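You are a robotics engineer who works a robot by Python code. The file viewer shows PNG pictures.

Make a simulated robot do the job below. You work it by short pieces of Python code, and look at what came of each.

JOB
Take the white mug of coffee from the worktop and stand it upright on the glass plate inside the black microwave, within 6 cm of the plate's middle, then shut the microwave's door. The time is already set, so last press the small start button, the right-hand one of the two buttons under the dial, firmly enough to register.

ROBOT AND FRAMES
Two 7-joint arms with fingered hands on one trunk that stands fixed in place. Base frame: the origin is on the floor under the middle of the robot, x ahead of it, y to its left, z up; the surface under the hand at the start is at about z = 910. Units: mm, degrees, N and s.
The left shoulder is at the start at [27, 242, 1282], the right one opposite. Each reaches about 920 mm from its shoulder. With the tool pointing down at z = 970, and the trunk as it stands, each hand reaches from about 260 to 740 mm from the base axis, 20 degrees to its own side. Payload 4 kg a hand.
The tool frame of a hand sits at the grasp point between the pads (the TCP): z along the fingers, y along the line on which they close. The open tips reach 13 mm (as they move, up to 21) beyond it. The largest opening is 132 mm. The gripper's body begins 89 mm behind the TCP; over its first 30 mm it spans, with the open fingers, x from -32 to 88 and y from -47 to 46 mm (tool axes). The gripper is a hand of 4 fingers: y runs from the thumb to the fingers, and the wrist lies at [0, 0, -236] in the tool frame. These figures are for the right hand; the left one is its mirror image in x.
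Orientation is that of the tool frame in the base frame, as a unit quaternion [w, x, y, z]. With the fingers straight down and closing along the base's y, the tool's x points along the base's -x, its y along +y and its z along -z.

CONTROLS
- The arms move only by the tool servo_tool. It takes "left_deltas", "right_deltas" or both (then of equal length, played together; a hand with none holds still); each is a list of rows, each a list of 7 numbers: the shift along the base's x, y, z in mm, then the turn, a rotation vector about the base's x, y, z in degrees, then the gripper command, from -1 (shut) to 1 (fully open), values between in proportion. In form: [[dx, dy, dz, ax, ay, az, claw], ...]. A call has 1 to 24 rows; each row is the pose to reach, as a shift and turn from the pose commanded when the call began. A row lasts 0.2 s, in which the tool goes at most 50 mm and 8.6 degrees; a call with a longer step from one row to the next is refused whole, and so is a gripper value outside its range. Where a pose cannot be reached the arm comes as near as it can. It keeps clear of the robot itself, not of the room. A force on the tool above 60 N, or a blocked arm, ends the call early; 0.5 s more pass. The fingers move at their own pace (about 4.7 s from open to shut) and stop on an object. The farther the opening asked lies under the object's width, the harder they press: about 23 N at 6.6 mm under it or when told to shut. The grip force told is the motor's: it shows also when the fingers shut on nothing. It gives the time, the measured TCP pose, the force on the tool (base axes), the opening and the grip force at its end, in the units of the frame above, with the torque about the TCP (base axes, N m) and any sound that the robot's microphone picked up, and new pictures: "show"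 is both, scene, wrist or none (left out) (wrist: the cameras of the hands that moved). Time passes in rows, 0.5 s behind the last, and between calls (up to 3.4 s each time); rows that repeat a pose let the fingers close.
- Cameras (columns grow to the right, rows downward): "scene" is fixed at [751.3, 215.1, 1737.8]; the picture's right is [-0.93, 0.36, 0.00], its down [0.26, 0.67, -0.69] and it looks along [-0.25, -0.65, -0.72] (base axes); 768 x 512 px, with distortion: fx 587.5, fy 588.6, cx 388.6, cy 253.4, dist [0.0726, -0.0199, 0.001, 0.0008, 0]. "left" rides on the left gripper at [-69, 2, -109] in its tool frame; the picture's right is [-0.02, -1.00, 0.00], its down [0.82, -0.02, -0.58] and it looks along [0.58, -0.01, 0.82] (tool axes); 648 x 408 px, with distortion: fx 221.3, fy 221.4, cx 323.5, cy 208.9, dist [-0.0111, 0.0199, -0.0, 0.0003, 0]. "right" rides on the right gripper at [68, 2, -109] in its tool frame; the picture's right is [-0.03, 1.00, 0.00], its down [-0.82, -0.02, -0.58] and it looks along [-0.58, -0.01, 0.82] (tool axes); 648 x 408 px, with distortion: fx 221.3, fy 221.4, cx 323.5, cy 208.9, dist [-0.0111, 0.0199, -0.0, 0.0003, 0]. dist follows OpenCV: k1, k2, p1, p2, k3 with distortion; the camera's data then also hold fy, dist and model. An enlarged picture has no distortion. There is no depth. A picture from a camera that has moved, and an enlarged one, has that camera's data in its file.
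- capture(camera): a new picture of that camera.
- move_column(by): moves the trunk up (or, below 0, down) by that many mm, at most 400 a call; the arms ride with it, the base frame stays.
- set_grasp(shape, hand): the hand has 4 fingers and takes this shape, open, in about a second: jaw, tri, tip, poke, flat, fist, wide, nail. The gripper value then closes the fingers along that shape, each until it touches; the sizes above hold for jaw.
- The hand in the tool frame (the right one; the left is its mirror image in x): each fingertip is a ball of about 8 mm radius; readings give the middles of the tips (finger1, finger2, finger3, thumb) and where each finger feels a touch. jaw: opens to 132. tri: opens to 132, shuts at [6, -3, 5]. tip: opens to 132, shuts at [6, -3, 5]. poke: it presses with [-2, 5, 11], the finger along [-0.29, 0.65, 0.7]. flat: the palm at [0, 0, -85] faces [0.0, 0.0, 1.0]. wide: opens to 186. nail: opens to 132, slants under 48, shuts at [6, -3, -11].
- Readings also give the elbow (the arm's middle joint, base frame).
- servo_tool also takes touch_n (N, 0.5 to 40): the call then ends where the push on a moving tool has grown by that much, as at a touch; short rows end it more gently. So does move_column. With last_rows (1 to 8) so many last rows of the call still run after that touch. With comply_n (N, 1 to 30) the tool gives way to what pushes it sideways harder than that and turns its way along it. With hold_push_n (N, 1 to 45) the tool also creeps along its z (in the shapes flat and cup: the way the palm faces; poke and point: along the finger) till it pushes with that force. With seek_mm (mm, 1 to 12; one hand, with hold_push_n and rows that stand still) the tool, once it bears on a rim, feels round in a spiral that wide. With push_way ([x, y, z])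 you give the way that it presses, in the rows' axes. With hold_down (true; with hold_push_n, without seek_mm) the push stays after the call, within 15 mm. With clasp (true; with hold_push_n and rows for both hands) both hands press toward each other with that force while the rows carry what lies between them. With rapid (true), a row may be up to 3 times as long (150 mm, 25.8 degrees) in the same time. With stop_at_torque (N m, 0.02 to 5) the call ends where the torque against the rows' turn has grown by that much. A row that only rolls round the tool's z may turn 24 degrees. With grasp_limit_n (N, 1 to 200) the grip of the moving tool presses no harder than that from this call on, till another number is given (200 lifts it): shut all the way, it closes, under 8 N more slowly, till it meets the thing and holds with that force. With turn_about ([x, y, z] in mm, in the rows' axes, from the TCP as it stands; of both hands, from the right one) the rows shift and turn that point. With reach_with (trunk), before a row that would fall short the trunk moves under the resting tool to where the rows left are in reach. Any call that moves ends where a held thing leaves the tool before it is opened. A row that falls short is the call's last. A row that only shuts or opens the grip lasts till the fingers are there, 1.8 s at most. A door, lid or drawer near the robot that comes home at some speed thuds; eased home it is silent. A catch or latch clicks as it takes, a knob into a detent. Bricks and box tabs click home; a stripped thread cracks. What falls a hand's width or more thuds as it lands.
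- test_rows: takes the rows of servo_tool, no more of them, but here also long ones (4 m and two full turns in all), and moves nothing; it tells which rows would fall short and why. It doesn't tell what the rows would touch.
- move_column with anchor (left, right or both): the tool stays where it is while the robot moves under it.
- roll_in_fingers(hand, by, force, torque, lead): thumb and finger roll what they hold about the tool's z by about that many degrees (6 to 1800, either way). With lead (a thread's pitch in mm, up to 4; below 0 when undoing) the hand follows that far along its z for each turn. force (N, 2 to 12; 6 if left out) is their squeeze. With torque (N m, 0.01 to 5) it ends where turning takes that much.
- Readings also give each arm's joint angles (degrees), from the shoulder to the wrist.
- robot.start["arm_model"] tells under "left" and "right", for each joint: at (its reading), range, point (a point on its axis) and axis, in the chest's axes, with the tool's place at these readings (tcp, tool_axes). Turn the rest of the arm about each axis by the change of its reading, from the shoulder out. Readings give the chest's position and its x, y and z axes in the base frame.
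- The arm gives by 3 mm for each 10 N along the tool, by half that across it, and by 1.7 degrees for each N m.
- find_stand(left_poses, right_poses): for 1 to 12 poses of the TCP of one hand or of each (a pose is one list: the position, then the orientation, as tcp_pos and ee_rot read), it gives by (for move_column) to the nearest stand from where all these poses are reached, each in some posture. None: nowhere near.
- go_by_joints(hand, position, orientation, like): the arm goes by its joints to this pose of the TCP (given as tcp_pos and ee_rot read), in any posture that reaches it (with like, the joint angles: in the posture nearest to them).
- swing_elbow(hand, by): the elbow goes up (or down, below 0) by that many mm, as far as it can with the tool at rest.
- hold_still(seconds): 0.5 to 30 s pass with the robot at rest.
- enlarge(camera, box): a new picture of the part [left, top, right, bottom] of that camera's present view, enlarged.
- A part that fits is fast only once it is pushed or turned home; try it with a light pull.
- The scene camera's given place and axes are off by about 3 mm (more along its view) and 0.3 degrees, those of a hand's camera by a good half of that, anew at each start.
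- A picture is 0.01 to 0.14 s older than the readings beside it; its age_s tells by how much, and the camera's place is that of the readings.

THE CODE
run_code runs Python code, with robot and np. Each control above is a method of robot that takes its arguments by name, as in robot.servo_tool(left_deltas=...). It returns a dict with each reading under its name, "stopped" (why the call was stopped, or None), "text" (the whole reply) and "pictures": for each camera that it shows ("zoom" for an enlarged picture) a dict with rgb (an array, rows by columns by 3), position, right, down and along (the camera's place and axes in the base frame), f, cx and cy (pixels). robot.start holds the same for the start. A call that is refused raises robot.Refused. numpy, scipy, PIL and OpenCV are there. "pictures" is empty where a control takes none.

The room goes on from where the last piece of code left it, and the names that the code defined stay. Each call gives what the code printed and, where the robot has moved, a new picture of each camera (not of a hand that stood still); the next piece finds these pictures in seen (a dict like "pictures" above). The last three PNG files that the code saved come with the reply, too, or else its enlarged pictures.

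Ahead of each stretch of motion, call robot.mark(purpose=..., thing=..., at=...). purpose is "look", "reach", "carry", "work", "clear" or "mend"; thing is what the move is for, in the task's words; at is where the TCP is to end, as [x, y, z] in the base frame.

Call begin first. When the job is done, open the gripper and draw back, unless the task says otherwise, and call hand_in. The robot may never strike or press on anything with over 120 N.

Request:
begin()

```text
The code runs in /workdir/runs/start0.
time_s: 0.0
left_tcp_pos: [467.9, -59.2, 1277.2]
left_ee_rot: [0.0, 0.001, 1.0, 0.0]
left_contact_force: [0.6, -0.3, 0.4]
left_moment: [-0.03, -0.01, 0.02]
left_gripper_width: 131.9
left_finger_force: 0.1
left_shape: jaw
left_fingertips: [[-18.1, 74.0, 4.4], [18.3, 74.4, 5.4], [18.0, -73.7, 4.9], [-18.2, -74.1, 4.9]]
left_joint angles: [108.9, 2.5, -74.2, 73.3, -77.1, 110.3, -14.4]
left_elbow: [360.9, 226.3, 1397.0]
right_tcp_pos: [345.7, -459.4, 1180.1]
right_ee_rot: [0.0, 0.001, 1.0, 0.0]
right_contact_force: [0.3, -0.1, -0.6]
right_moment: [0.02, -0.01, 0.0]
right_gripper_width: 131.9
right_finger_force: 0.0
right_shape: jaw
right_fingertips: [[18.3, 74.1, 4.4], [-18.2, 74.1, 4.8], [-17.8, -74.0, 4.9], [18.0, -74.2, 5.7]]
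right_joint angles: [55.6, 84.1, -27.7, 116.8, -80.6, 115.3, 122.8]
right_elbow: [84.1, -591.4, 1276.1]
trunk travel left (down, up): [-508.0, 247.0]
chest position: [7.3, -0.1, 1280.2]
chest axes: [[0.9997, -0.0002, -0.0259], [0.0002, 1.0, 0.0001], [0.0259, -0.0001, 0.9997]]
at 0 s; pictures: scene, right, left
```

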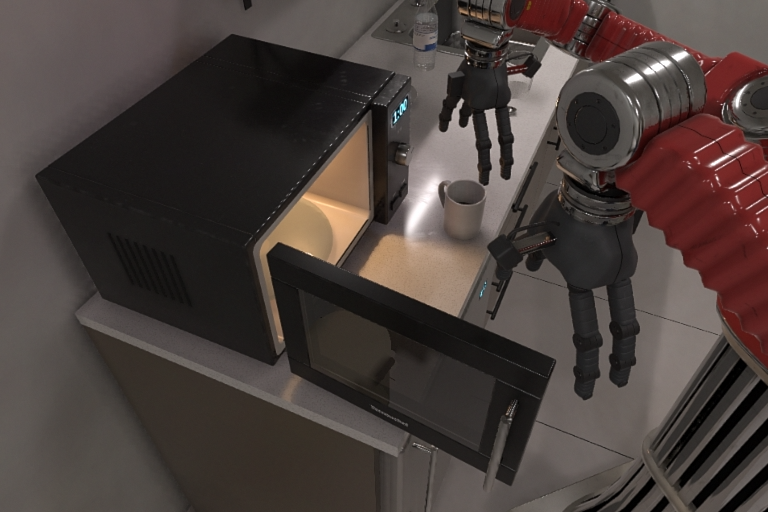

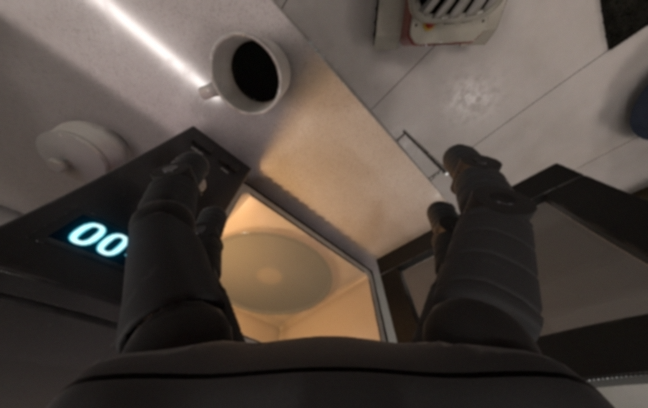

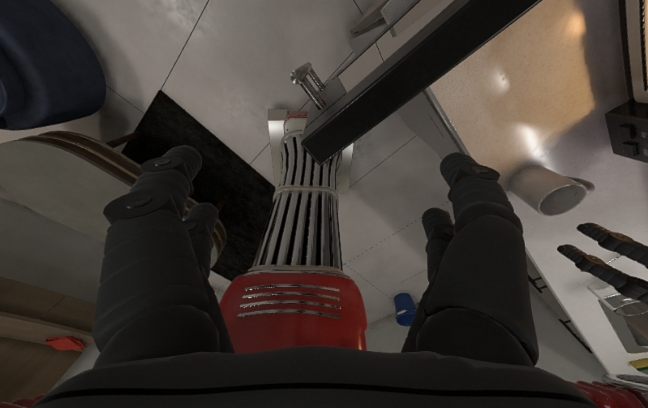

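```python
import json, numpy as np, cv2
from PIL import Image
S=robot.start
print(S.keys())
for k,p in S['pictures'].items():
    print(k,{a:b for a,b in p.items() if a!='rgb'})
print(S['arm_model'])
for k,p in S['pictures'].items():
    Image.fromarray(p['rgb']).resize((p['rgb'].shape[1]*2,p['rgb'].shape[0]*2),Image.BICUBIC).save(f'start_{k}.png')
```

```text
dict_keys(['stopped', 'text', 'time_s', 'left_tcp_pos', 'left_ee_rot', 'left_contact_force', 'left_moment', 'left_gripper_width', 'left_finger_force', 'left_shape', 'left_fingertips', 'left_joint angles', 'left_elbow', 'right_tcp_pos', 'right_ee_rot', 'right_contact_force', 'right_moment', 'right_gripper_width', 'right_finger_force', 'right_shape', 'right_fingertips', 'right_joint angles', 'right_elbow', 'trunk travel left (down, up)', 'chest position', 'chest axes', 'pictures', 'arm_model'])
scene {'position': array([ 751.3,  215.1, 1737.8]), 'right': array([-0.9335,  0.3586,  0.    ]), 'down': array([ 0.258 ,  0.6717, -0.6945]), 'along': array([-0.249 , -0.6483, -0.7195]), 'f': 587.5, 'cx': 388.6, 'cy': 253.4, 'fy': 588.6, 'dist': array([ 0.0726, -0.0199,  0.001 ,  0.0008,  0.    ]), 'model': 'radial', 'age_s': 0.106}
right {'position': array([ 278.7, -457.9, 1289.7]), 'right': array([ 2.630e-02,  9.997e-01, -7.000e-04]), 'down': array([ 0.816 , -0.021 ,  0.5776]), 'along': array([ 0.5774, -0.0158, -0.8163]), 'f': 221.3, 'cx': 323.5, 'cy': 208.9, 'fy': 221.4, 'dist': array([-0.0111,  0.0199, -0.    ,  0.0003,  0.    ]), 'model': 'radial', 'age_s': 0.113}
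left {'position': array([ 537.2,  -56.4, 1386.6]), 'right': array([ 2.490e-02, -9.997e-01, -4.000e-04]), 'down': array([-0.8157, -0.0206,  0.5781]), 'along': array([-0.578 , -0.014 , -0.8159]), 'f': 221.3, 'cx': 323.5, 'cy': 208.9, 'fy': 221.4, 'dist': array([-0.0111,  0.0199, -0.    ,  0.0003,  0.    ]), 'model': 'radial', 'age_s': 0.103}
{'left': {'at': [108.9, 2.48, -74.21, 73.34, -77.12, 110.27, -14.4], 'range': [[-66.0, 170.0], [-23.0, 147.0], [-147.0, 147.0], [2.0, 144.0], [-164.0, 164.0], [-115.0, 115.0], [-172.0, 172.0]], 'point': [[19.0, 170.5, 1.5], [19.0, 242.5, 1.5], [119.3, 247.1, 35.9], [351.7, 228.1, 124.5], [403.4, 143.0, 168.5], [453.1, -58.7, 246.8], [454.6, -58.7, 191.8]], 'axis': [[0.0, -1.0, 0.0001], [-0.3246, 0.0001, 0.9459], [-0.945, -0.0433, -0.3243], [0.3235, -0.2719, -0.9063], [-0.224, 0.9086, -0.3526], [0.9683, 0.2485, 0.0251], [-0.026, 0.0001, 0.9997]], 'slides': [False, False, False, False, False, False, False], 'tcp': [459.3, -58.7, 10.5], 'tool_axes': [[-0.9997, 0.0003, -0.026], [0.0003, 1.0, -0.0001], [0.026, -0.0001, -0.9997]]}, 'right': {'at': [55.65, 84.13, -27.68, 116.78, -80.56, 115.27, 122.85], 'range': [[-66.0, 170.0], [-23.0, 147.0], [-147.0, 147.0], [2.0, 144.0], [-164.0, 164.0], [-115.0, 115.0], [-172.0, 172.0]], 'point': [[19.0, -170.3, 1.5], [19.0, -242.3, 1.5], [28.0, -347.8, -4.6], [76.0, -592.6, -4.3], [168.8, -568.1, 47.3], [334.9, -459.2, 146.4], [336.3, -459.2, 91.4]], 'axis': [[0.0, -1.0, 0.0001], [-0.5637, -0.0001, -0.826], [0.0844, -0.9948, -0.0575], [-0.4658, -0.0904, 0.8802], [0.7484, 0.4906, 0.4464], [-0.5422, 0.8401, -0.0143], [0.0261, -0.0002, -0.9997]], 'slides': [False, False, False, False, False, False, False], 'tcp': [341.0, -459.3, -89.9], 'tool_axes': [[-0.9997, 0.0, -0.0261], [0.0, 1.0, -0.0002], [0.0261, -0.0002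, -0.9997]]}}
at 0 s; pictures: start_scene.png, start_right.png, start_left.png
```

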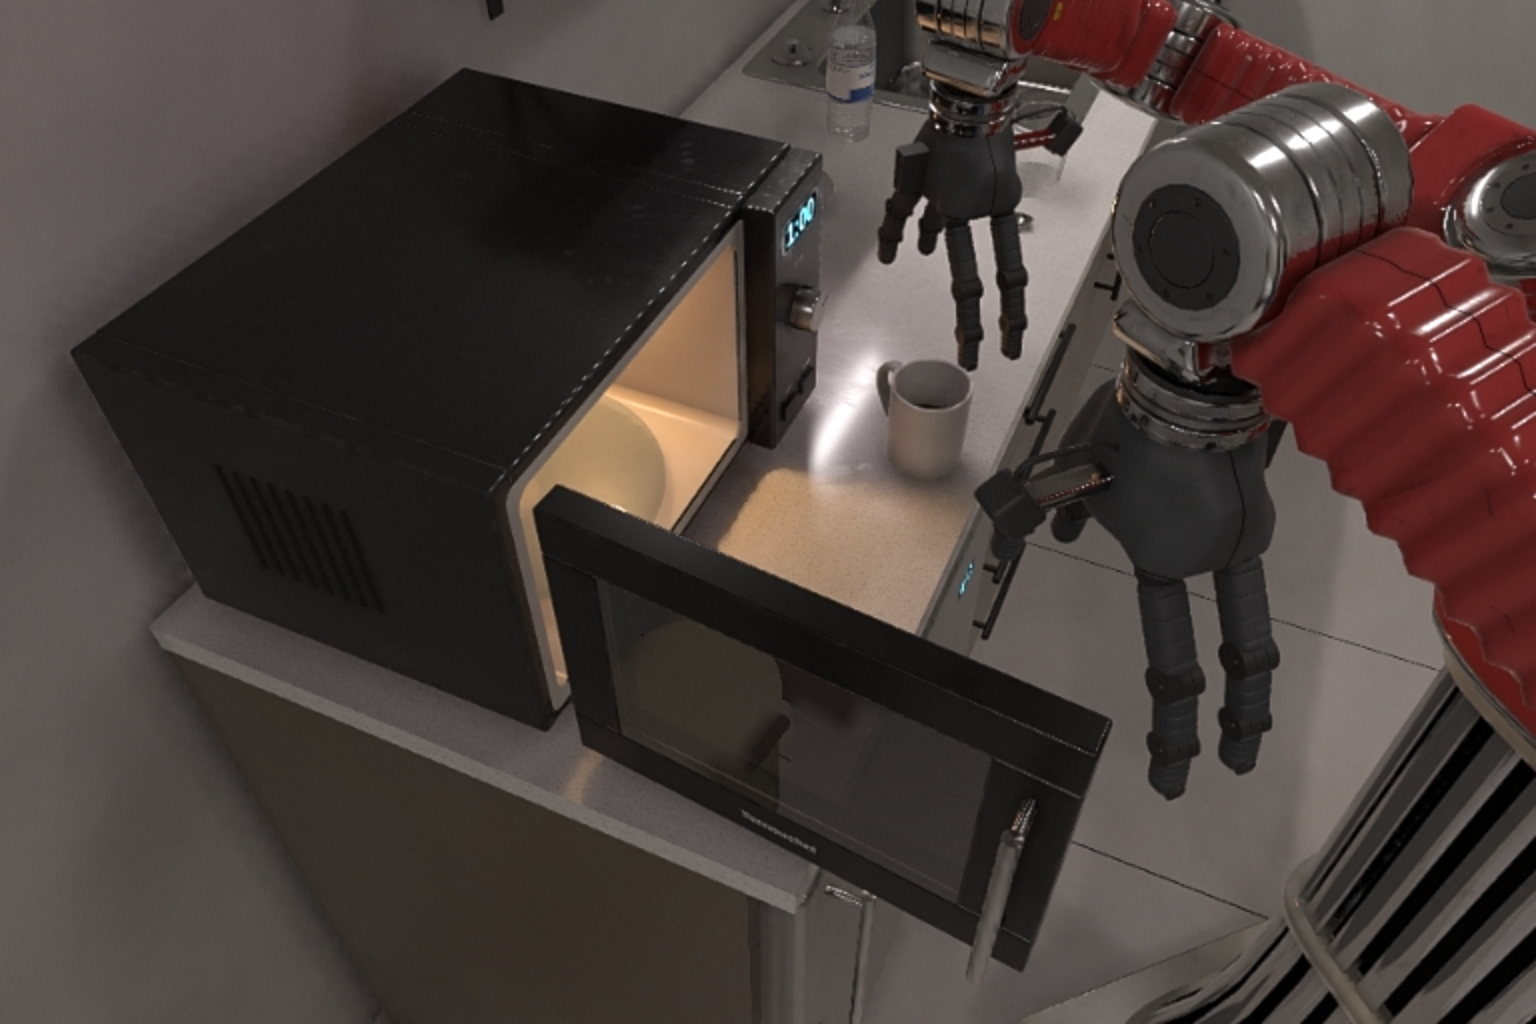

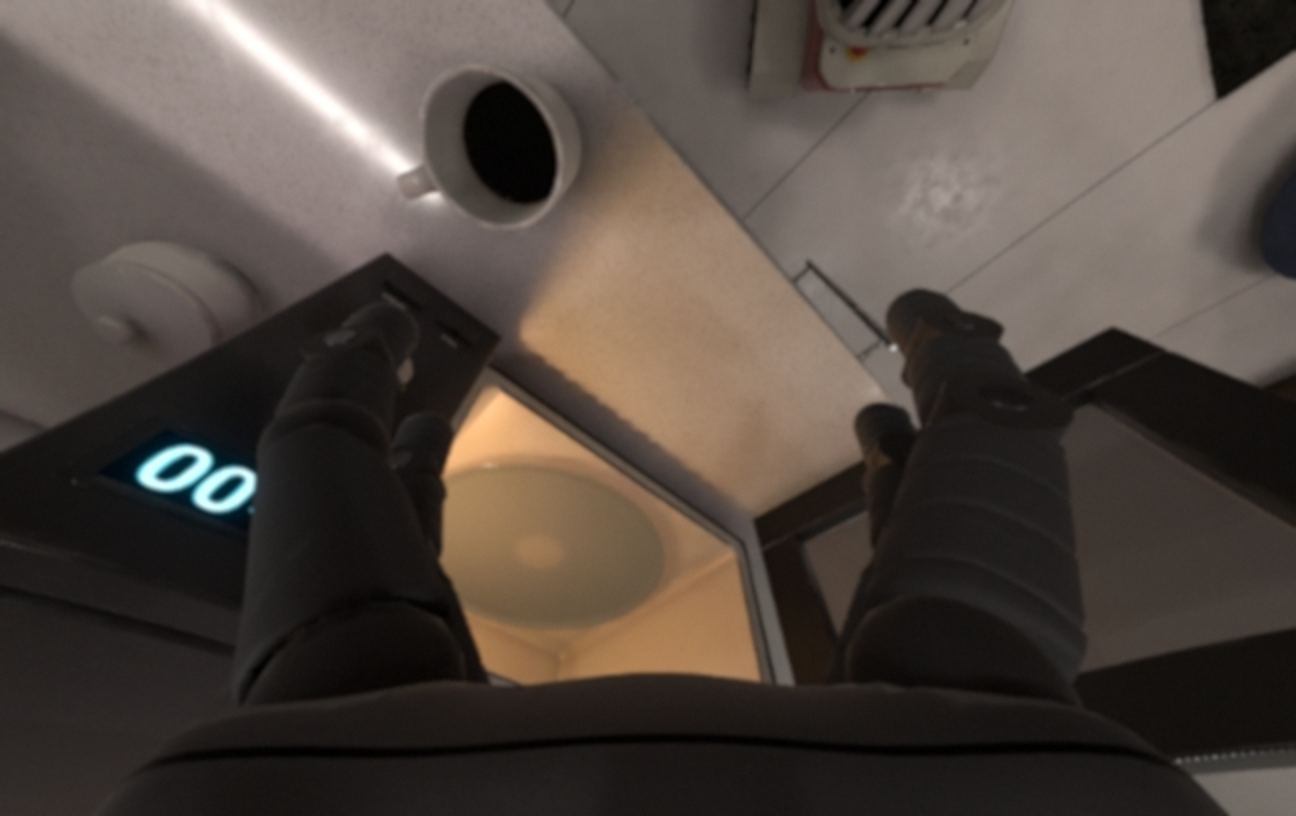

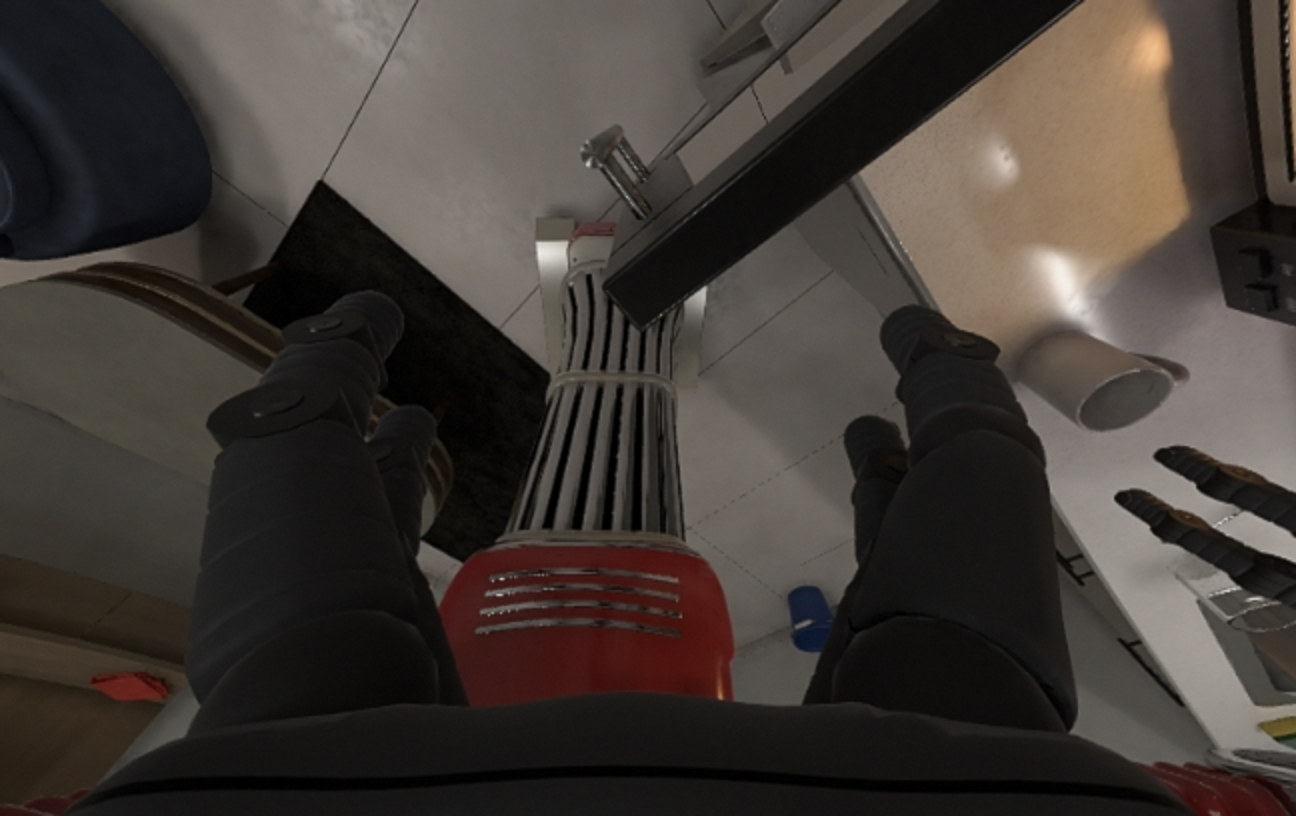

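```python
def ray(p,u,v):
    f=p['f'];fy=p.get('fy',f)
    if p.get('dist') is not None:
        K=np.array([[f,0,p['cx']],[0,fy,p['cy']],[0,0,1.]])
        x,y=cv2.undistortPointsIter(np.array([[[u,v]]],float),K,np.array(p['dist'],float),None,None,(cv2.TERM_CRITERIA_COUNT|cv2.TERM_CRITERIA_EPS,100,1e-9))[0,0]
    else:
        x,y=(u-p['cx'])/f,(v-p['cy'])/fy
    d=np.array(p['along'])+x*np.array(p['right'])+y*np.array(p['down'])
    return np.array(p['position'],float),d/np.linalg.norm(d)
def onz(p,u,v,z):
    o,d=ray(p,u,v);return o+d*(z-o[2])/d[2]
def onplane(p,u,v,P,n):
    o,d=ray(p,u,v);return o+d*np.dot(np.array(P)-o,n)/np.dot(d,n)
def proj(p,X):
    X=np.array(X,float)-p['position']
    x,y,z=X@p['right'],X@p['down'],X@p['along']
    x/=z;y/=z
    if p.get('dist') is not None:
        k1,k2,p1,p2,k3=p['dist'];r2=x*x+y*y;s=1+k1*r2+k2*r2*r2+k3*r2**3
        x,y=x*s+2*p1*x*y+p2*(r2+2*x*x),y*s+p1*(r2+2*y*y)+2*p2*x*y
    return np.array([p['cx']+p['f']*x,p['cy']+p.get('fy',p['f'])*y])
def tri(*obs):
    A=np.zeros((3,3));b=np.zeros(3);R=[]
    for p,u,v in obs:
        o,d=ray(p,u,v);M=np.eye(3)-np.outer(d,d);A+=M;b+=M@o;R.append((o,M))
    X=np.linalg.solve(A,b)
    return X.round(1),[round(float(np.linalg.norm(M@(X-o))),1) for o,M in R]
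Z={}
def zoom(cam,box,name):
    r=robot.enlarge(camera=cam,box=box);p=r['pictures']['zoom'];Z[name]=p
    Image.fromarray(p['rgb']).save(name+'.png');print(name,p['rgb'].shape,p['f'],p['cx'],p['cy'])
    return p
zoom('scene',[420,150,520,250],'s_mug')
zoom('scene',[340,60,460,240],'s_panel')
zoom('scene',[230,110,410,290],'s_cav')
```

```text
s_mug (512, 768, 3) 3018.2 -32.6 529.2
s_panel (512, 768, 3) 1686.0 351.3 550.3
s_cav (512, 768, 3) 1679.2 578.9 407.5
at 0 s; pictures: s_mug.png, s_panel.png, s_cav.png
```

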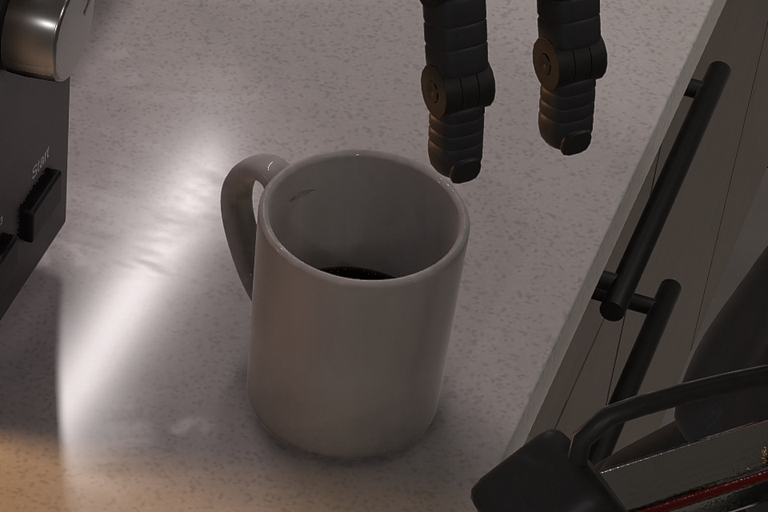

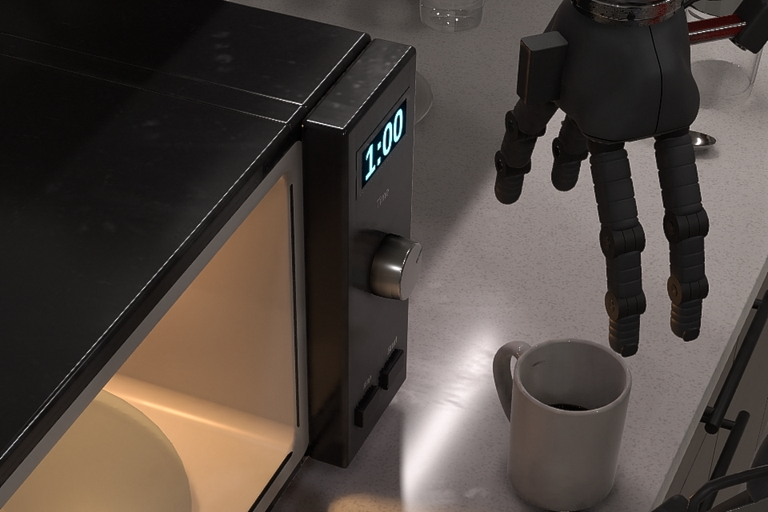

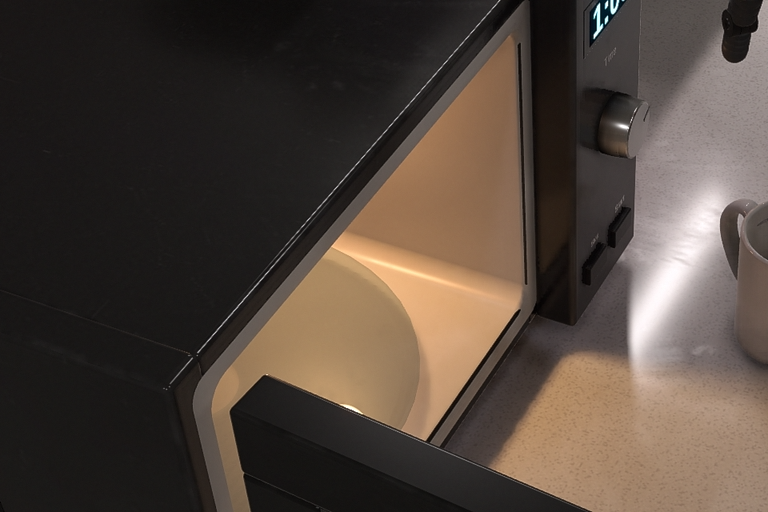

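```python
zoom('right',[170,15,320,135],'r_mug')
zoom('right',[190,160,430,350],'r_cav')
zoom('left',[480,80,648,230],'l_mug')
```

```text
r_mug (411, 648, 3) 761.6 594.1 664.8
r_cav (411, 648, 3) 477.9 353.3 105.5
l_mug (411, 648, 3) 608.8 -253.7 352.5
at 0 s; pictures: r_mug.png, r_cav.png, l_mug.png
```

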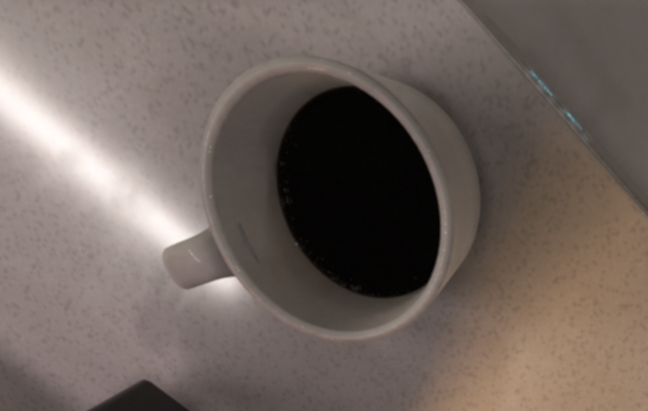

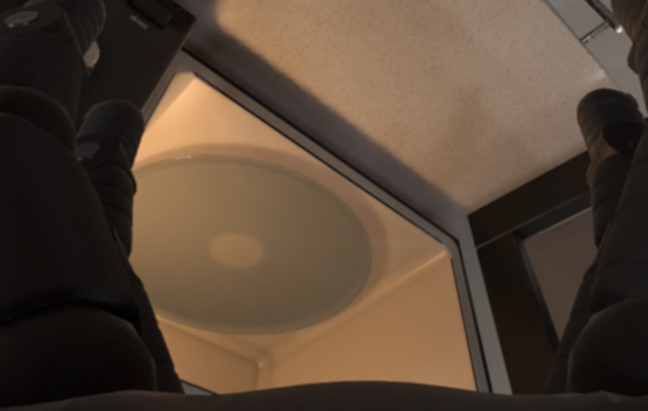

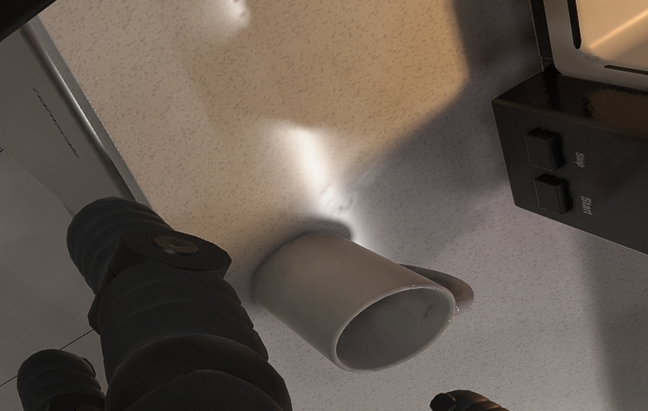

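```python
zoom('right',[150,105,290,215],'r_panel')
zoom('left',[270,40,420,190],'l_door')
zoom('scene',[420,330,600,500],'s_door')
```

```text
r_panel (411, 648, 3) 825.5 710.0 387.8
l_door (411, 648, 3) 606.5 265.0 462.3
s_door (512, 768, 3) 1797.4 16.8 -231.2
at 0 s; pictures: r_panel.png, l_door.png, s_door.png
```

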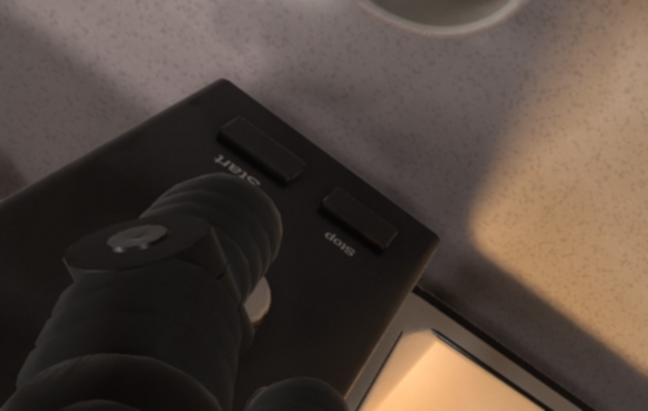

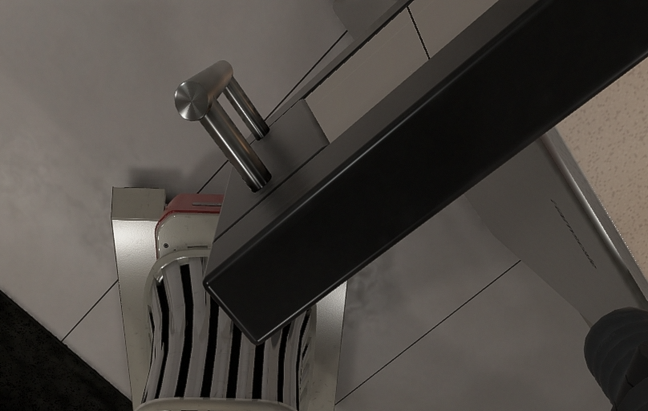

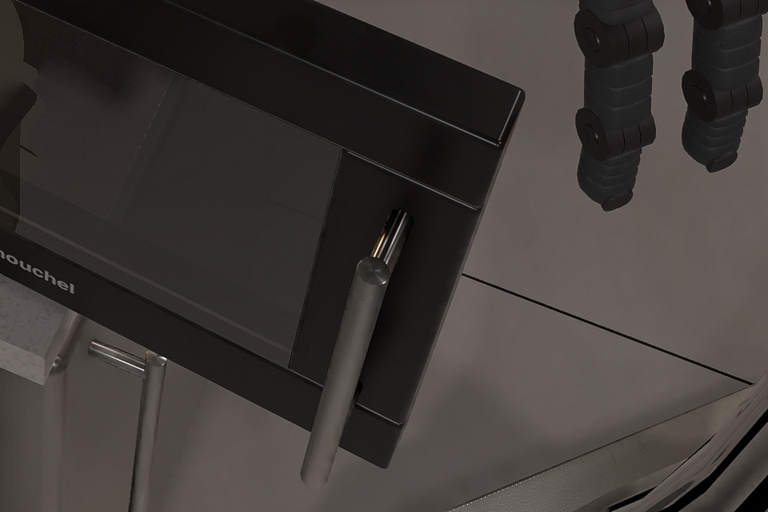

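```python
zoom('scene',[210,215,360,385],'s_hinge')
zoom('scene',[360,160,430,235],'s_btn')
zoom('left',[590,90,648,170],'l_btn')
```

```text
s_hinge (512, 768, 3) 1779.4 696.0 115.9
s_btn (512, 768, 3) 4024.3 340.3 637.6
l_btn (411, 648, 3) 1165.7 -1078.3 604.5
at 0 s; pictures: s_hinge.png, s_btn.png, l_btn.png
```

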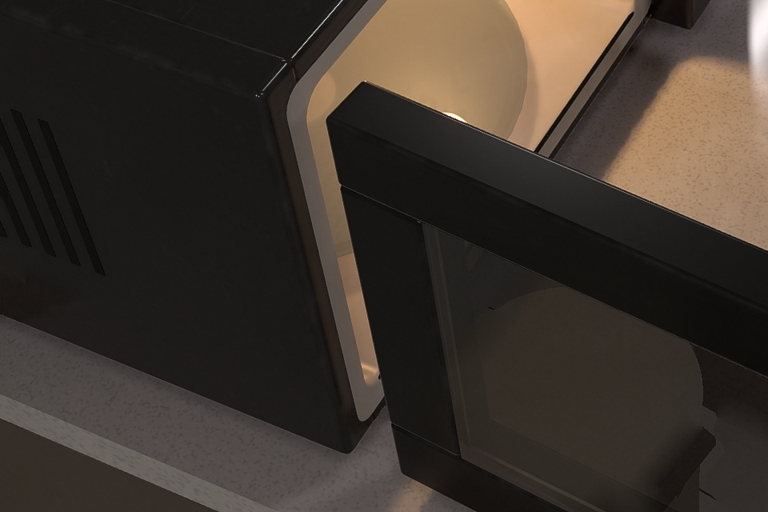

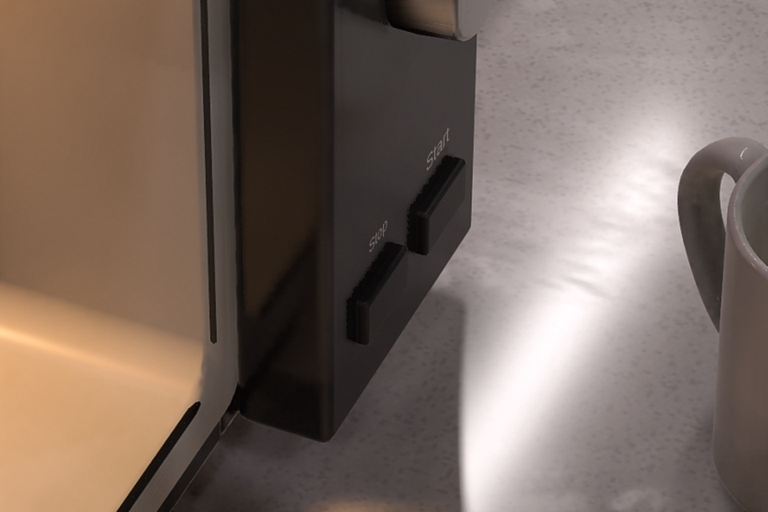

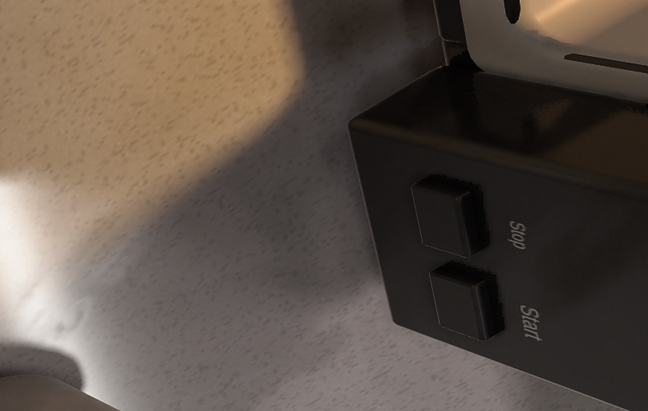

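```python
sc,rc,lc=[S['pictures'][k] for k in ('scene','right','left')]
print('panel BL',tri((Z['s_btn'],328,441),(Z['l_btn'],349,124),(Z['r_panel'],439,238)))
print('panel BR',tri((Z['s_btn'],471,226),(Z['l_btn'],393,322),(Z['r_panel'],223,78)))
print('Start txt',tri((Z['s_btn'],438,149),(Z['l_btn'],531,323),(Z['r_panel'],237,170)))
print('Stop txt',tri((Z['s_btn'],378,236),(Z['l_btn'],517,235),(Z['r_panel'],340,243)))
print('start face',tri((Z['s_btn'],446,208),(Z['l_btn'],455,303),(Z['r_panel'],266,146)))
print('door top outer corner',tri((Z['s_door'],501,144),(Z['l_door'],205,283)))
print('door top inner corner',tri((Z['s_door'],524,90),(Z['l_door'],257,345)))
print('handle top',tri((Z['s_door'],373,270),(Z['l_door'],192,101)))
print('handle bottom',tri((Z['s_door'],313,475),(Z['l_door'],222,72)))
from scipy.optimize import least_squares
rim={'s_mug':[(357,150),(469,222),(365,286),(258,210),(290,163),(430,167),(440,268),(285,261)],
 'r_mug':[(303,57),(201,170),(350,341),(451,230),(232,83),(385,90),(240,280),(420,310)],
 'l_mug':[(333,350),(360,371),(455,302),(425,286),(360,305),(425,352)]}
def res(x):
    r=[]
    for k,pts in rim.items():
        for u,v in pts:
            P=onz(Z[k],u,v,x[2]);r.append(np.hypot(P[0]-x[0],P[1]-x[1])-x[3])
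    return r
s=least_squares(res,[300,-500,1000,40]);print('rim',s.x,np.round(s.fun,1))
for n,(u,v) in dict(FL=(490,492),BL=(72,352),BR=(465,68),FR=(788,146),PR=(822,155),PL=(772,211),hingeO=(535,508),hingeI=(558,485)).items():
    print(n,[onz(sc,u/2-.25,v/2-.25,z).round(1) for z in (1200,1210,1220)])
```

```text
panel BL (array([ 444.9, -592.4,  926.4]), [0.1, 0.3, 0.3])
panel BR (array([ 368.8, -668.4,  925.8]), [0.4, 0.4, 0.1])
Start txt (array([ 390. , -644.5,  980.9]), [0.3, 0.8, 0.8])
Stop txt (array([ 421.3, -613.2,  981.3]), [0.1, 0.6, 0.7])
start face (array([ 388.3, -642.5,  958.6]), [0.5, 0.9, 0.7])
door top outer corner (array([ 474.4,  -39.6, 1202.7]), [0.4, 0.4])
door top inner corner (array([ 454.6,  -55.9, 1202.5]), [0.8, 0.8])
handle top (array([ 519.2,  -33.3, 1154.9]), [1.1, 1.1])
handle bottom (array([519.5, -33.1, 978.5]), [1.4, 1.4])
rim [ 299.67014864 -545.05755168 1004.74824109   39.59442204] [-1.1 -0.6  0.8  0.3  0.4 -0.2 -0.3  1.7  0.1 -0.6 -1.   0.3  0.3  0.3
 -1.2 -0.7 -1.5 -0.9  0.1 -2.3  2.3  3.9]
FL [array([ 732.7, -348.5, 1200. ]), array([ 733., -338., 1210.]), array([ 733.4, -327.5, 1220. ])]
BL [array([ 978.7, -592.9, 1200. ]), array([ 974.5, -577.8, 1210. ]), array([ 970.2, -562.8, 1220. ])]
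BR [array([ 636.8, -933.8, 1200. ]), array([ 638.9, -912.5, 1210. ]), array([ 641.1, -891.1, 1220. ])]
FR [array([ 395.5, -685.8, 1200. ]), array([ 402.1, -669. , 1210. ]), array([ 408.7, -652.3, 1220. ])]
PR [array([ 373. , -660.4, 1200. ]), array([ 380. , -644.1, 1210. ]), array([ 387.1, -627.8, 1220. ])]
PL [array([ 446.4, -592.1, 1200. ]), array([ 452.1, -577.1, 1210. ]), array([ 457.8, -562. , 1220. ])]
hingeO [array([ 709.1, -324.1, 1200. ]), array([ 709.9, -314.1, 1210. ]), array([ 710.6, -304.1, 1220. ])]
hingeI [array([ 690.6, -339.1, 1200. ]), array([ 691.7, -328.8, 1210. ]), array([ 692.9, -318.5, 1220. ])]
at 0 s; pictures: none, as the robot has not moved
```

```python
s2=np.sqrt(.5)
eB=np.array([s2,-s2,0]);eA=np.array([s2,s2,0]);eZ=np.array([0,0,1.])
M=np.c_[eB,eA,eZ]
def toM(X):return (M.T@np.array(X,float)).round(1)
def W(b,a,z):return M@np.array([b,a,z],float)
pl={'s_cav':[(335,249),(370,271),(400,304),(415,337),(420,365),(414,400),(402,428)],
 'r_cav':[(140,168),(215,154),(280,166),(340,198),(372,255),(350,305),(300,329),(250,335),(200,329),(160,316)]}
def res(x):
    r=[]
    for k,pts in pl.items():
        for u,v in pts:
            P=onz(Z[k],u,v,x[2]);r.append(np.hypot(P[0]-x[0],P[1]-x[1])-x[3])
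    return r
s=least_squares(res,[700,-600,950,140]);print('plate',s.x,toM(s.x[:3]),np.round(s.fun,1))
print('hub',toM(onz(Z['r_cav'],236,251,s.x[2])),toM(onz(Z['r_cav'],236,251,s.x[2]-8)))
print('seal end',toM(tri((Z['s_btn'],197,403),(Z['r_panel'],433,331),(Z['l_btn'],513,24))[0]))
print('seal end2',toM(tri((Z['s_btn'],213,342),(Z['l_btn'],565,57))[0]))
for B in (765,770):
  print(B)
  for n,(k,u,v) in dict(TR=('s_cav',512,38),top=('s_cav',400,162),top2=('s_cav',280,305),TL=('s_cav',214,390),left=('s_hinge',335,260),BL=('s_hinge',366,384),right=('s_cav',521,200),bot=('s_cav',470,375),rBL=('r_cav',447,245),rL=('r_cav',475,380)).items():
    print(n,toM(onplane(Z[k],u,v,W(B,0,0),eB)))
print('handle',toM(tri((Z['s_mug'],232,172),(Z['r_mug'],176,267),(Z['l_mug'],470,303))[0]))
for z in (985,995):print(toM(onz(Z['r_mug'],173,270,z)),toM(onz(Z['r_mug'],222,252,z)))
print('mug',toM([299.7,-545.1,1004.7]))
for z in (905,910,915):print('base',[round(np.hypot(*(onz(Z['s_mug'],u,v,z)[:2]-[299.7,-545.1])),1) for u,v in [(345,459),(290,447),(400,447)]])
cof={'r_mug':[(278,170),(295,112),(340,87),(300,248),(380,297),(335,283)],'s_mug':[(322,269),(350,266),(390,276)]}
def res(x):
    r=[]
    for k,pts in cof.items():
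        for u,v in pts:
            P=onz(Z[k],u,v,x[0]);r.append(np.hypot(P[0]-299.7,P[1]+545.1)-x[1])
    return r
s=least_squares(res,[960,36]);print('coffee',s.x,s.fun.round(1))
for n,X in dict(do=[474.4,-39.6,1202.7],di=[454.6,-55.9,1202.5],h=[519.2,-33.3,1154.9]).items():print(n,toM(X))
print('hinge o',toM(onz(Z['s_hinge'],327,121,1202.6)),'i',toM(onz(Z['s_hinge'],364,81,1202.6)),'body FL',toM(onz(Z['s_hinge'],260,98,1202.6)))
print('worktop edge',[toM(onz(sc,u/2,v/2,910)) for u,v in [(800,897),(152,627),(920,630),(985,480),(1110,210)]])
print('shoulders',toM([27,242,1282]),toM([27,-242,1282]),'tcps',toM(S['left_tcp_pos']),toM(S['right_tcp_pos']))
print('dial',toM(onplane(Z['s_panel'],411,271,W(0,-158,0),eA)))
print('glass',toM(onz(sc,520,88,910)),'spoon',toM(onz(sc,512,110,910)),'bottle',toM(onz(sc,424,64,910)), 'pot',toM(onz(rc,92,148,910)))
```

```text
plate [ 711.23803322 -599.69279296  963.58190836  150.78712937] [927.   78.9 963.6] [ 1.3  0.4 -0.5 -0.7 -0.  -0.7 -0.9 -0.6  1.1  0.2  0.5 -0.3  1.2  0.
  0.  -0.7 -0.3]
hub [912.3  72.  963.6] [921.9  76.9 955.6]
seal end [764.  -81.  949.5]
seal end2 [764.7 -92.8 963.3]
765
TR [ 765.   -85.  1167.1]
top [ 765.    55.6 1173.4]
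top2 [ 765.   181.3 1173.3]
TL [ 765.   242.4 1169.9]
left [ 765.   249.9 1063.7]
BL [765.  248.  957.9]
right [ 765.   -90.2 1039.2]
bot [765.   -6.5 953.3]
rBL [765.  248.9 943.8]
rL [ 765.   251.4 1087.1]
770
TR [ 770.   -95.  1159.7]
top [ 770.    47.5 1166.1]
top2 [ 770.   174.8 1166. ]
TL [ 770.   236.7 1162.5]
left [ 770.   244.3 1054.9]
BL [770.  242.3 947.8]
right [ 770.  -100.3 1030.2]
bot [770.  -15.4 943.1]
rBL [770.  256.6 936.7]
rL [ 770.   259.2 1083. ]
handle [ 656.6 -207.5  984. ]
[ 655.6 -207.4  985. ] [ 638.2 -197.4  985. ]
[ 651.2 -204.8  995. ] [ 634.4 -195.1  995. ]
mug [ 597.4 -173.5 1004.7]
base [np.float64(29.5), np.float64(31.6), np.float64(31.2)]
base [np.float64(34.6), np.float64(35.9), np.float64(34.5)]
base [np.float64(39.7), np.float64(40.5), np.float64(38.2)]
coffee [949.05282593  34.27300164] [-0.5  0.8  0.6 -0.4 -0.5 -0.2 -0.2  0.6 -0.3]
do [ 363.5  307.5 1202.7]
di [ 361.   281.9 1202.5]
h [ 390.7  343.6 1154.9]
hinge o [ 728.5  276.6 1202.6] i [ 726.8  250.  1202.6] body FL [ 761.6  276.6 1202.6]
worktop edge [array([526.5, 311. , 910. ]), array([1145.8,  309.5,  910. ]), array([526.6,  40.4, 910. ]), array([ 529.5, -165. ,  910. ]), array([ 529.6, -700.4,  910. ])]
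shoulders [-152.   190.2 1282. ] [ 190.2 -152.  1282. ] tcps [ 372.7  289.  1277.2] [ 569.3  -80.4 1180.1]
dial [ 710.5 -158.  1066.7]
glass [ 633.2 -745.5  910. ] spoon [ 623.3 -635.3  910. ] bottle [ 913.7 -762.5  910. ] pot [ 899.6 -324.   910. ]
at 0 s; pictures: none, as the robot has not moved
```

```python
from scipy.spatial.transform import Rotation as Rot
from scipy.interpolate import CubicSpline
def q2R(q):return Rot.from_quat([q[1],q[2],q[3],q[0]]).as_matrix()
def R2q(R):
    q=Rot.from_matrix(R).as_quat();return [float(q[3]),float(q[0]),float(q[1]),float(q[2])]
def rv(v):return Rot.from_rotvec(np.radians(v)).as_matrix()
def ori(yaw,pitch,roll=0):
    # yaw from +B toward +A, pitch down; tool x up at roll 0
    h=np.cos(np.radians(yaw))*eB+np.sin(np.radians(yaw))*eA
    z=np.cos(np.radians(pitch))*h-np.sin(np.radians(pitch))*eZ
    x=np.sin(np.radians(pitch))*h+np.cos(np.radians(pitch))*eZ
    return np.c_[x,np.cross(z,x),z]@rv([0,0,roll])
def fk(hand,q,st):
    m=S['arm_model'][hand];R=np.eye(3);t=np.zeros(3);pts=[];axs=[]
    for i in range(7):
        p=np.array(m['point'][i]);a=np.array(m['axis'][i]);a=a/np.linalg.norm(a)
        pts.append(R@p+t);axs.append(R@a)
        Ri=rv(a*(q[i]-m['at'][i]));t=R@(p-Ri@p)+t;R=R@Ri
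    C=np.array(st['chest axes']).T;c=np.array(st['chest position'])
    return C@(R@np.array(m['tcp'])+t)+c,C@R@np.array(m['tool_axes']).T,np.array(pts)@C.T+c,np.array(axs)@C.T
for h in('left','right'):
    P,R,pts,_=fk(h,S[h+'_joint angles'],S);print(P.round(1),R.round(2).tolist(),pts[3].round(1))
def ik(hand,q,P,R,st):
    q=np.array(q,float);rg=np.array(S['arm_model'][hand]['range'])
    for it in range(80):
        p,r,pts,axs=fk(hand,q,st)
        e=np.r_[(P-p)/300,Rot.from_matrix(R@r.T).as_rotvec()]
        if np.linalg.norm(e)<1e-4:break
        J=np.r_[np.cross(axs,p-pts).T/300,axs.T]
        w=np.ones(7)
        for _ in range(3):
            dq=np.degrees((w[:,None]*J.T)@np.linalg.solve(J@(w[:,None]*J.T)+1e-4*np.eye(6),e))
            w[((q+dq>rg[:,1])&(dq>0))|((q+dq<rg[:,0])&(dq<0))]=1e-3
        q=np.clip(q+dq*min(1,8/np.abs(dq).max()),rg[:,0],rg[:,1])
    return q,np.linalg.norm(e[:3])*300,np.degrees(np.linalg.norm(e[3:])),pts
def mkrows(poses,P0,R0):
    return [[*map(float,P-P0),*map(float,np.degrees(Rot.from_matrix(R@R0.T).as_rotvec())),float(g)] for P,R,g in poses]
def steps(poses,P0,R0):
    a=[];b=[]
    for P,R,g in poses:
        a.append(np.linalg.norm(P-P0));b.append(np.degrees(Rot.from_matrix(R@R0.T).magnitude()));P0,R0=P,R
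    return np.round(a,1),np.round(b,1)
def sim(hand,poses,st,q=None,every=2):
    q=st[hand+'_joint angles'] if q is None else q
    for i,(P,R,g) in enumerate(poses):
        q,ep,er,pts=ik(hand,q,P,R,st)
        if i%every==every-1 or i==len(poses)-1:print(i,toM(P),q.round(0),round(ep,1),round(er,1),'elb',toM(pts[3]).round(0),'wr',toM(pts[5]).round(0))
    return q
def bez(pts,t):
    p=np.array(pts,float)
    while len(p)>1:p=p[:-1]*(1-t)+p[1:]*t
    return p[0]
cmd={h:[np.array(S[h+'_tcp_pos'],float),q2R(S[h+'_ee_rot'])] for h in('left','right')}
Rg=ori(0,15)
P0,R0=cmd['right']
v=np.degrees(Rot.from_matrix(Rg@R0.T).as_rotvec());print(v,np.linalg.norm(v))
for vv in (v,v*(1-360/np.linalg.norm(v))):
    poses=[(W(*bez([toM(P0),[520,-130,1130],[470,-173,1030],[510,-173.5,988]],t)),rv(vv*t)@R0,1) for t in np.linspace(0,1,25)[1:]]
    sim('right',poses,S,every=3)
    print(robot.test_rows(right_deltas=mkrows(poses,P0,R0))['text'])
```

```text
[ 466.9  -58.6 1278.9] [[-1.0, -0.0, -0.0], [-0.0, 1.0, -0.0], [0.0, -0.0, -1.0]] [ 362.2  228.  1395.6]
[ 345.7 -459.4 1181. ] [[-1.0, -0.0, -0.0], [-0.0, 1.0, -0.0], [0.0, -0.0, -1.0]] [  83.2 -592.7 1273.7]
[-85.38136071  35.46618952 111.36337389] 144.73986458127945
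2 [ 551.   -98.6 1159.2] [106.  87. -84. 125. -85. 115. 114.] 0.0 0.0 elb [ 473. -367. 1297.] wr [ 528.  -57. 1391.]
5 [ 533.6 -115.8 1134.9] [ 146.   85. -132.  135.  -92.  115.  107.] 0.0 0.0 elb [ 471. -367. 1312.] wr [ 479.  -42. 1353.]
8 [ 518.3 -131.5 1108.4] [ 151.   82. -147.  144. -102.  115.  102.] 3.9 0.9 elb [ 475. -360. 1324.] wr [ 432.  -36. 1305.]
11 [ 506.2 -145.4 1081. ] [ 138.   79. -147.  144. -117.  115.   98.] 41.2 7.9 elb [ 487. -343. 1323.] wr [ 428.  -29. 1249.]
14 [ 498.2 -156.9 1054. ] [ 120.   78. -147.  144. -140.  115.   91.] 73.0 9.6 elb [ 496. -332. 1301.] wr [ 411.  -42. 1173.]
17 [ 495.5 -165.7 1028.7] [ 100.   79. -147.  144. -164.  115.   79.] 79.0 6.0 elb [ 496. -332. 1269.] wr [ 375.  -79. 1099.]
20 [ 499.  -171.4 1006.3] [  91.   69. -147.  144. -164.  115.   76.] 67.9 15.1 elb [ 519. -283. 1255.] wr [ 344.  -75. 1073.]
23 [ 510.  -173.5  988. ] [  88.   64. -147.  144. -164.  115.   67.] 68.8 24.6 elb [ 529. -251. 1244.] wr [ 325.  -69. 1063.]
right hand would fall short: row 9, 10, 11, 12, 13, 14, 15, 16, 17, 18, 19, 20, 21, 22, 23, 24 (row 9: joint 3, 4, 6 at its end (1 is at the shoulder); short by 4.0 mm and 2.0 degrees; the last pose is in reach with the trunk moved by 50.0 mm; with reach_with the robot looks for a place from which the rows are in reach)
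right fingertips at the last pose, as now bent (base frame): [[193.0, -542.0, 1006.0], [186.0, -536.0, 971.0], [291.0, -431.0, 971.0], [297.0, -438.0, 1006.0]]
2 [ 551.   -98.6 1159.2] [ 53. 110. -43. 121. -63.  80. 127.] 0.0 0.0 elb [ 384. -439. 1362.] wr [ 566. -166. 1385.]
5 [ 533.6 -115.8 1134.9] [ 62. 124. -65. 126. -51.  57. 128.] 0.0 0.0 elb [ 305. -474. 1380.] wr [ 536. -247. 1332.]
8 [ 518.3 -131.5 1108.4] [ 71. 134. -86. 132. -41.  39. 127.] 0.0 0.0 elb [ 236. -495. 1362.] wr [ 485. -306. 1264.]
11 [ 506.2 -145.4 1081. ] [  82.  143. -107.  137.  -34.   25.  124.] 0.0 0.0 elb [ 169. -506. 1314.] wr [ 421. -336. 1192.]
14 [ 498.2 -156.9 1054. ] [  83.  147. -126.  140.   33.   14.   64.] 0.0 0.0 elb [ 141. -504. 1304.] wr [ 357. -332. 1126.]
17 [ 495.5 -165.7 1028.7] [  89.  147. -145.  143.   90.   27.   15.] 0.0 0.0 elb [ 134. -503. 1266.] wr [ 305. -297. 1077.]
20 [ 499.  -171.4 1006.3] [ 100.  147. -147.  144.  112.   43.    4.] 78.4 9.7 elb [ 138. -498. 1215.] wr [ 321. -265. 1073.]
23 [ 510.  -173.5  988. ] [ 113.  147. -147.  144.  130.   65.    2.] 153.0 18.1 elb [ 153. -482. 1153.] wr [ 353. -232. 1081.]
right hand would fall short: row 20, 21, 22, 23, 24 (row 20: joint 3, 4 at its end (1 is at the shoulder); short by 1.0 mm and 4.0 degrees; the last pose is in reach with the trunk moved by 50.0 mm; with reach_with the robot looks for a place from which the rows are in reach)
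right fingertips at the last pose, as now bent (base frame): [[193.0, -542.0, 1006.0], [186.0, -536.0, 971.0], [291.0, -431.0, 971.0], [297.0, -438.0, 1006.0]]
at 0 s; pictures: scene
```

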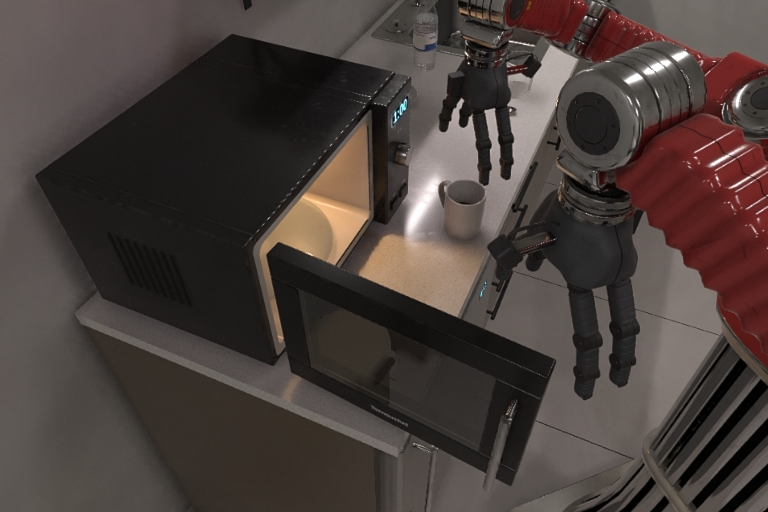

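```python
rng=np.random.default_rng(0)
def postures(hand,P,R,st,n=60):
    rg=np.array(S['arm_model'][hand]['range']);out=[]
    for _ in range(n):
        q,ep,er,pts=ik(hand,rng.uniform(rg[:,0]*.8,rg[:,1]*.8),P,R,st)
        if ep<.5 and er<.2:out.append((q,pts,np.min(np.minimum(q-rg[:,0],rg[:,1]-q))))
    out.sort(key=lambda o:o[0][0]);return out
for name,P,R in [('pre',W(535,-190,1010),ori(15,15)),('grasp',W(597,-173.5,968),ori(15,15)),('plate',W(927,79,1015),ori(15,15))]:
    print(name)
    for q,pts,m in postures('right',P,R,S,50):
        if m>3:print('  ',q.round(0),round(m),toM(pts[3]).round(0),pts[3].round(0))
```

```text
pre
grasp
   [-63.  38.  25. 134. 136.  40.   6.] 3 [ 187. -477. 1138.] [-205. -470. 1138.]
   [-55.  26.  29. 134. -33. -30. 166.] 6 [ 134. -445. 1088.] [-220. -409. 1088.]
   [-51. 108. -31. 134. 139.  96.  64.] 10 [ 496. -328. 1319.] [ 119. -583. 1319.]
   [-40.   3.  39. 134.  14. -25. 103.] 10 [  66. -334. 1003.] [-190. -283. 1003.]
   [ -37.   -0.   41.  134. -158.   27.  -88.] 6 [  60. -310.  991.] [-177. -262.  991.]
   [-34.  -4.  44. 134.  30. -29.  82.] 10 [  56. -282.  979.] [-160. -240.  979.]
   [-32. 102. -45. 134. 136.  91.  58.] 10 [ 471. -367. 1313.] [  73. -593. 1313.]
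   [-30.  -8.  47. 134.  36. -32.  73.] 10 [  55. -254.  969.] [-141. -218.  969.]
   [-30.  -8.  47. 134.  36. -32.  72.] 10 [  55. -252.  968.] [-140. -217.  968.]
   [-30.  -8.  47. 134.  37. -33.  71.] 10 [  55. -250.  968.] [-138. -215.  968.]
   [-24. -12.  52. 134.  42. -37.  62.] 10 [  57. -211.  957.] [-109. -190.  957.]
   [-23. -14.  53. 134.  43. -39.  59.] 9 [  59. -201.  955.] [-101. -183.  955.]
   [-22. -14.  53. 134.  44. -39.  59.] 9 [  59. -198.  954.] [ -98. -182.  954.]
   [-22. -14.  54. 134.  44. -39.  59.] 9 [  59. -197.  954.] [ -98. -181.  954.]
   [ -18.  100.  -58.  134.  -45.  -88. -125.] 10 [ 459. -383. 1309.] [  53. -595. 1309.]
   [-16. -18.  59. 134.  47. -45.  50.] 5 [  69. -154.  948.] [ -60. -157.  948.]
   [ -11.   99.  -64.  134.  -46.  -87. -126.] 10 [ 454. -389. 1307.] [  46. -596. 1307.]
   [ -2.  99. -71. 134. 134.  86.  53.] 10 [ 448. -395. 1305.] [  38. -596. 1305.]
   [  18.   98.  -90.  134.  -47.  -83. -129.] 10 [ 436. -408. 1300.] [  20. -597. 1300.]
   [  51.  100. -120.  134.  -48.  -79. -133.] 10 [ 415. -427. 1290.] [  -8. -596. 1290.]
   [  53.  100. -122.  134.  132.   79.   47.] 10 [ 413. -429. 1290.] [ -11. -595. 1289.]
   [  55.  100. -123.  134.  -49.  -79. -133.] 10 [ 412. -429. 1289.] [ -12. -595. 1289.]
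   [  73.  103. -139.  134.  -49.  -75. -137.] 8 [ 391. -445. 1278.] [ -38. -591. 1278.]
   [  78.  105. -143.  134.  -50.  -73. -138.] 4 [ 382. -451. 1274.] [ -49. -589. 1274.]
plate
   [ 29.  31.  -1.  74. -10. -36. 129.] 43 [ 438. -163. 1028.] [ 195. -425. 1028.]
   [ 30.  22.  13.  74.  -8. -34. 110.] 45 [ 417. -119. 1010.] [ 211. -379. 1010.]
   [ 30.  21.  13.  74.  -8. -34. 110.] 44 [ 416. -117. 1010.] [ 211. -377. 1010.]
   [ 31.  40. -15.  74. -11. -37. 145.] 27 [ 461. -197. 1056.] [ 187. -465. 1056.]
   [ 31.  19.  16.  74.  -8. -34. 106.] 42 [ 412. -107. 1008.] [ 215. -367. 1008.]
   [ 31.  18.  17.  74.  -7. -33. 104.] 41 [ 410. -103. 1007.] [ 217. -363. 1007.]
   [ 31.  18.  17.  74.  -7. -33. 104.] 41 [ 410. -102. 1007.] [ 218. -362. 1007.]
   [ 34.  12.  26.  74.  -5. -33.  91.] 35 [ 398.  -69. 1006.] [ 233. -330. 1006.]
   [ 34.  47. -27.  74. -10. -39. 157.] 15 [ 478. -215. 1084.] [ 186. -490. 1084.]
   [ 35.  11.  28.  74.  -5. -32.  88.] 34 [ 396.  -60. 1007.] [ 237. -323. 1007.]
   [ 36.   8.  33.  74.  -4. -32.  81.] 31 [ 391.  -42. 1010.] [ 247. -307. 1010.]
   [ 37.   7.  33.  74.  -4. -32.  80.] 30 [ 390.  -39. 1011.] [ 248. -304. 1011.]
   [ 40.  52. -41.  74. -10. -40. 168.] 4 [ 494. -227. 1114.] [ 189. -510. 1114.]
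   [ 45.  -2.  51.  74.   1. -32.  54.] 21 [ 381.   22. 1038.] [ 285. -253. 1038.]
   [ 54.  -7.  66.  74.   5. -32.  33.] 16 [ 382.   64. 1075.] [ 315. -225. 1075.]
   [ 59.  -9.  74.  74.   6. -33.  23.] 14 [ 385.   80. 1096.] [ 328. -216. 1096.]
   [ 59.  -9.  75.  74.   7. -33.  22.] 14 [ 385.   82. 1100.] [ 330. -215. 1100.]
   [  63.   60.  -81.   74.   -8.  -43. -168.] 4 [ 524. -229. 1188.] [ 209. -532. 1188.]
   [  64.   60.  -83.   74.   -8.  -43. -167.] 5 [ 525. -228. 1190.] [ 210. -532. 1190.]
   [  68.   60.  -88.   74.   -7.  -43. -164.] 8 [ 528. -226. 1199.] [ 213. -533. 1199.]
   [ 75. -10. 100.  74.  10. -36.  -8.] 13 [ 407.  108. 1177.] [ 364. -211. 1177.]
   [ 90.  -4. 125.  74.  10. -39. -36.] 19 [ 442.   96. 1255.] [ 380. -245. 1255.]
   [ 92.  -2. 129.  74.  10. -39. -40.] 18 [ 448.   91. 1265.] [ 381. -252. 1265.]
at 0 s; pictures: none, as the robot has not moved
```

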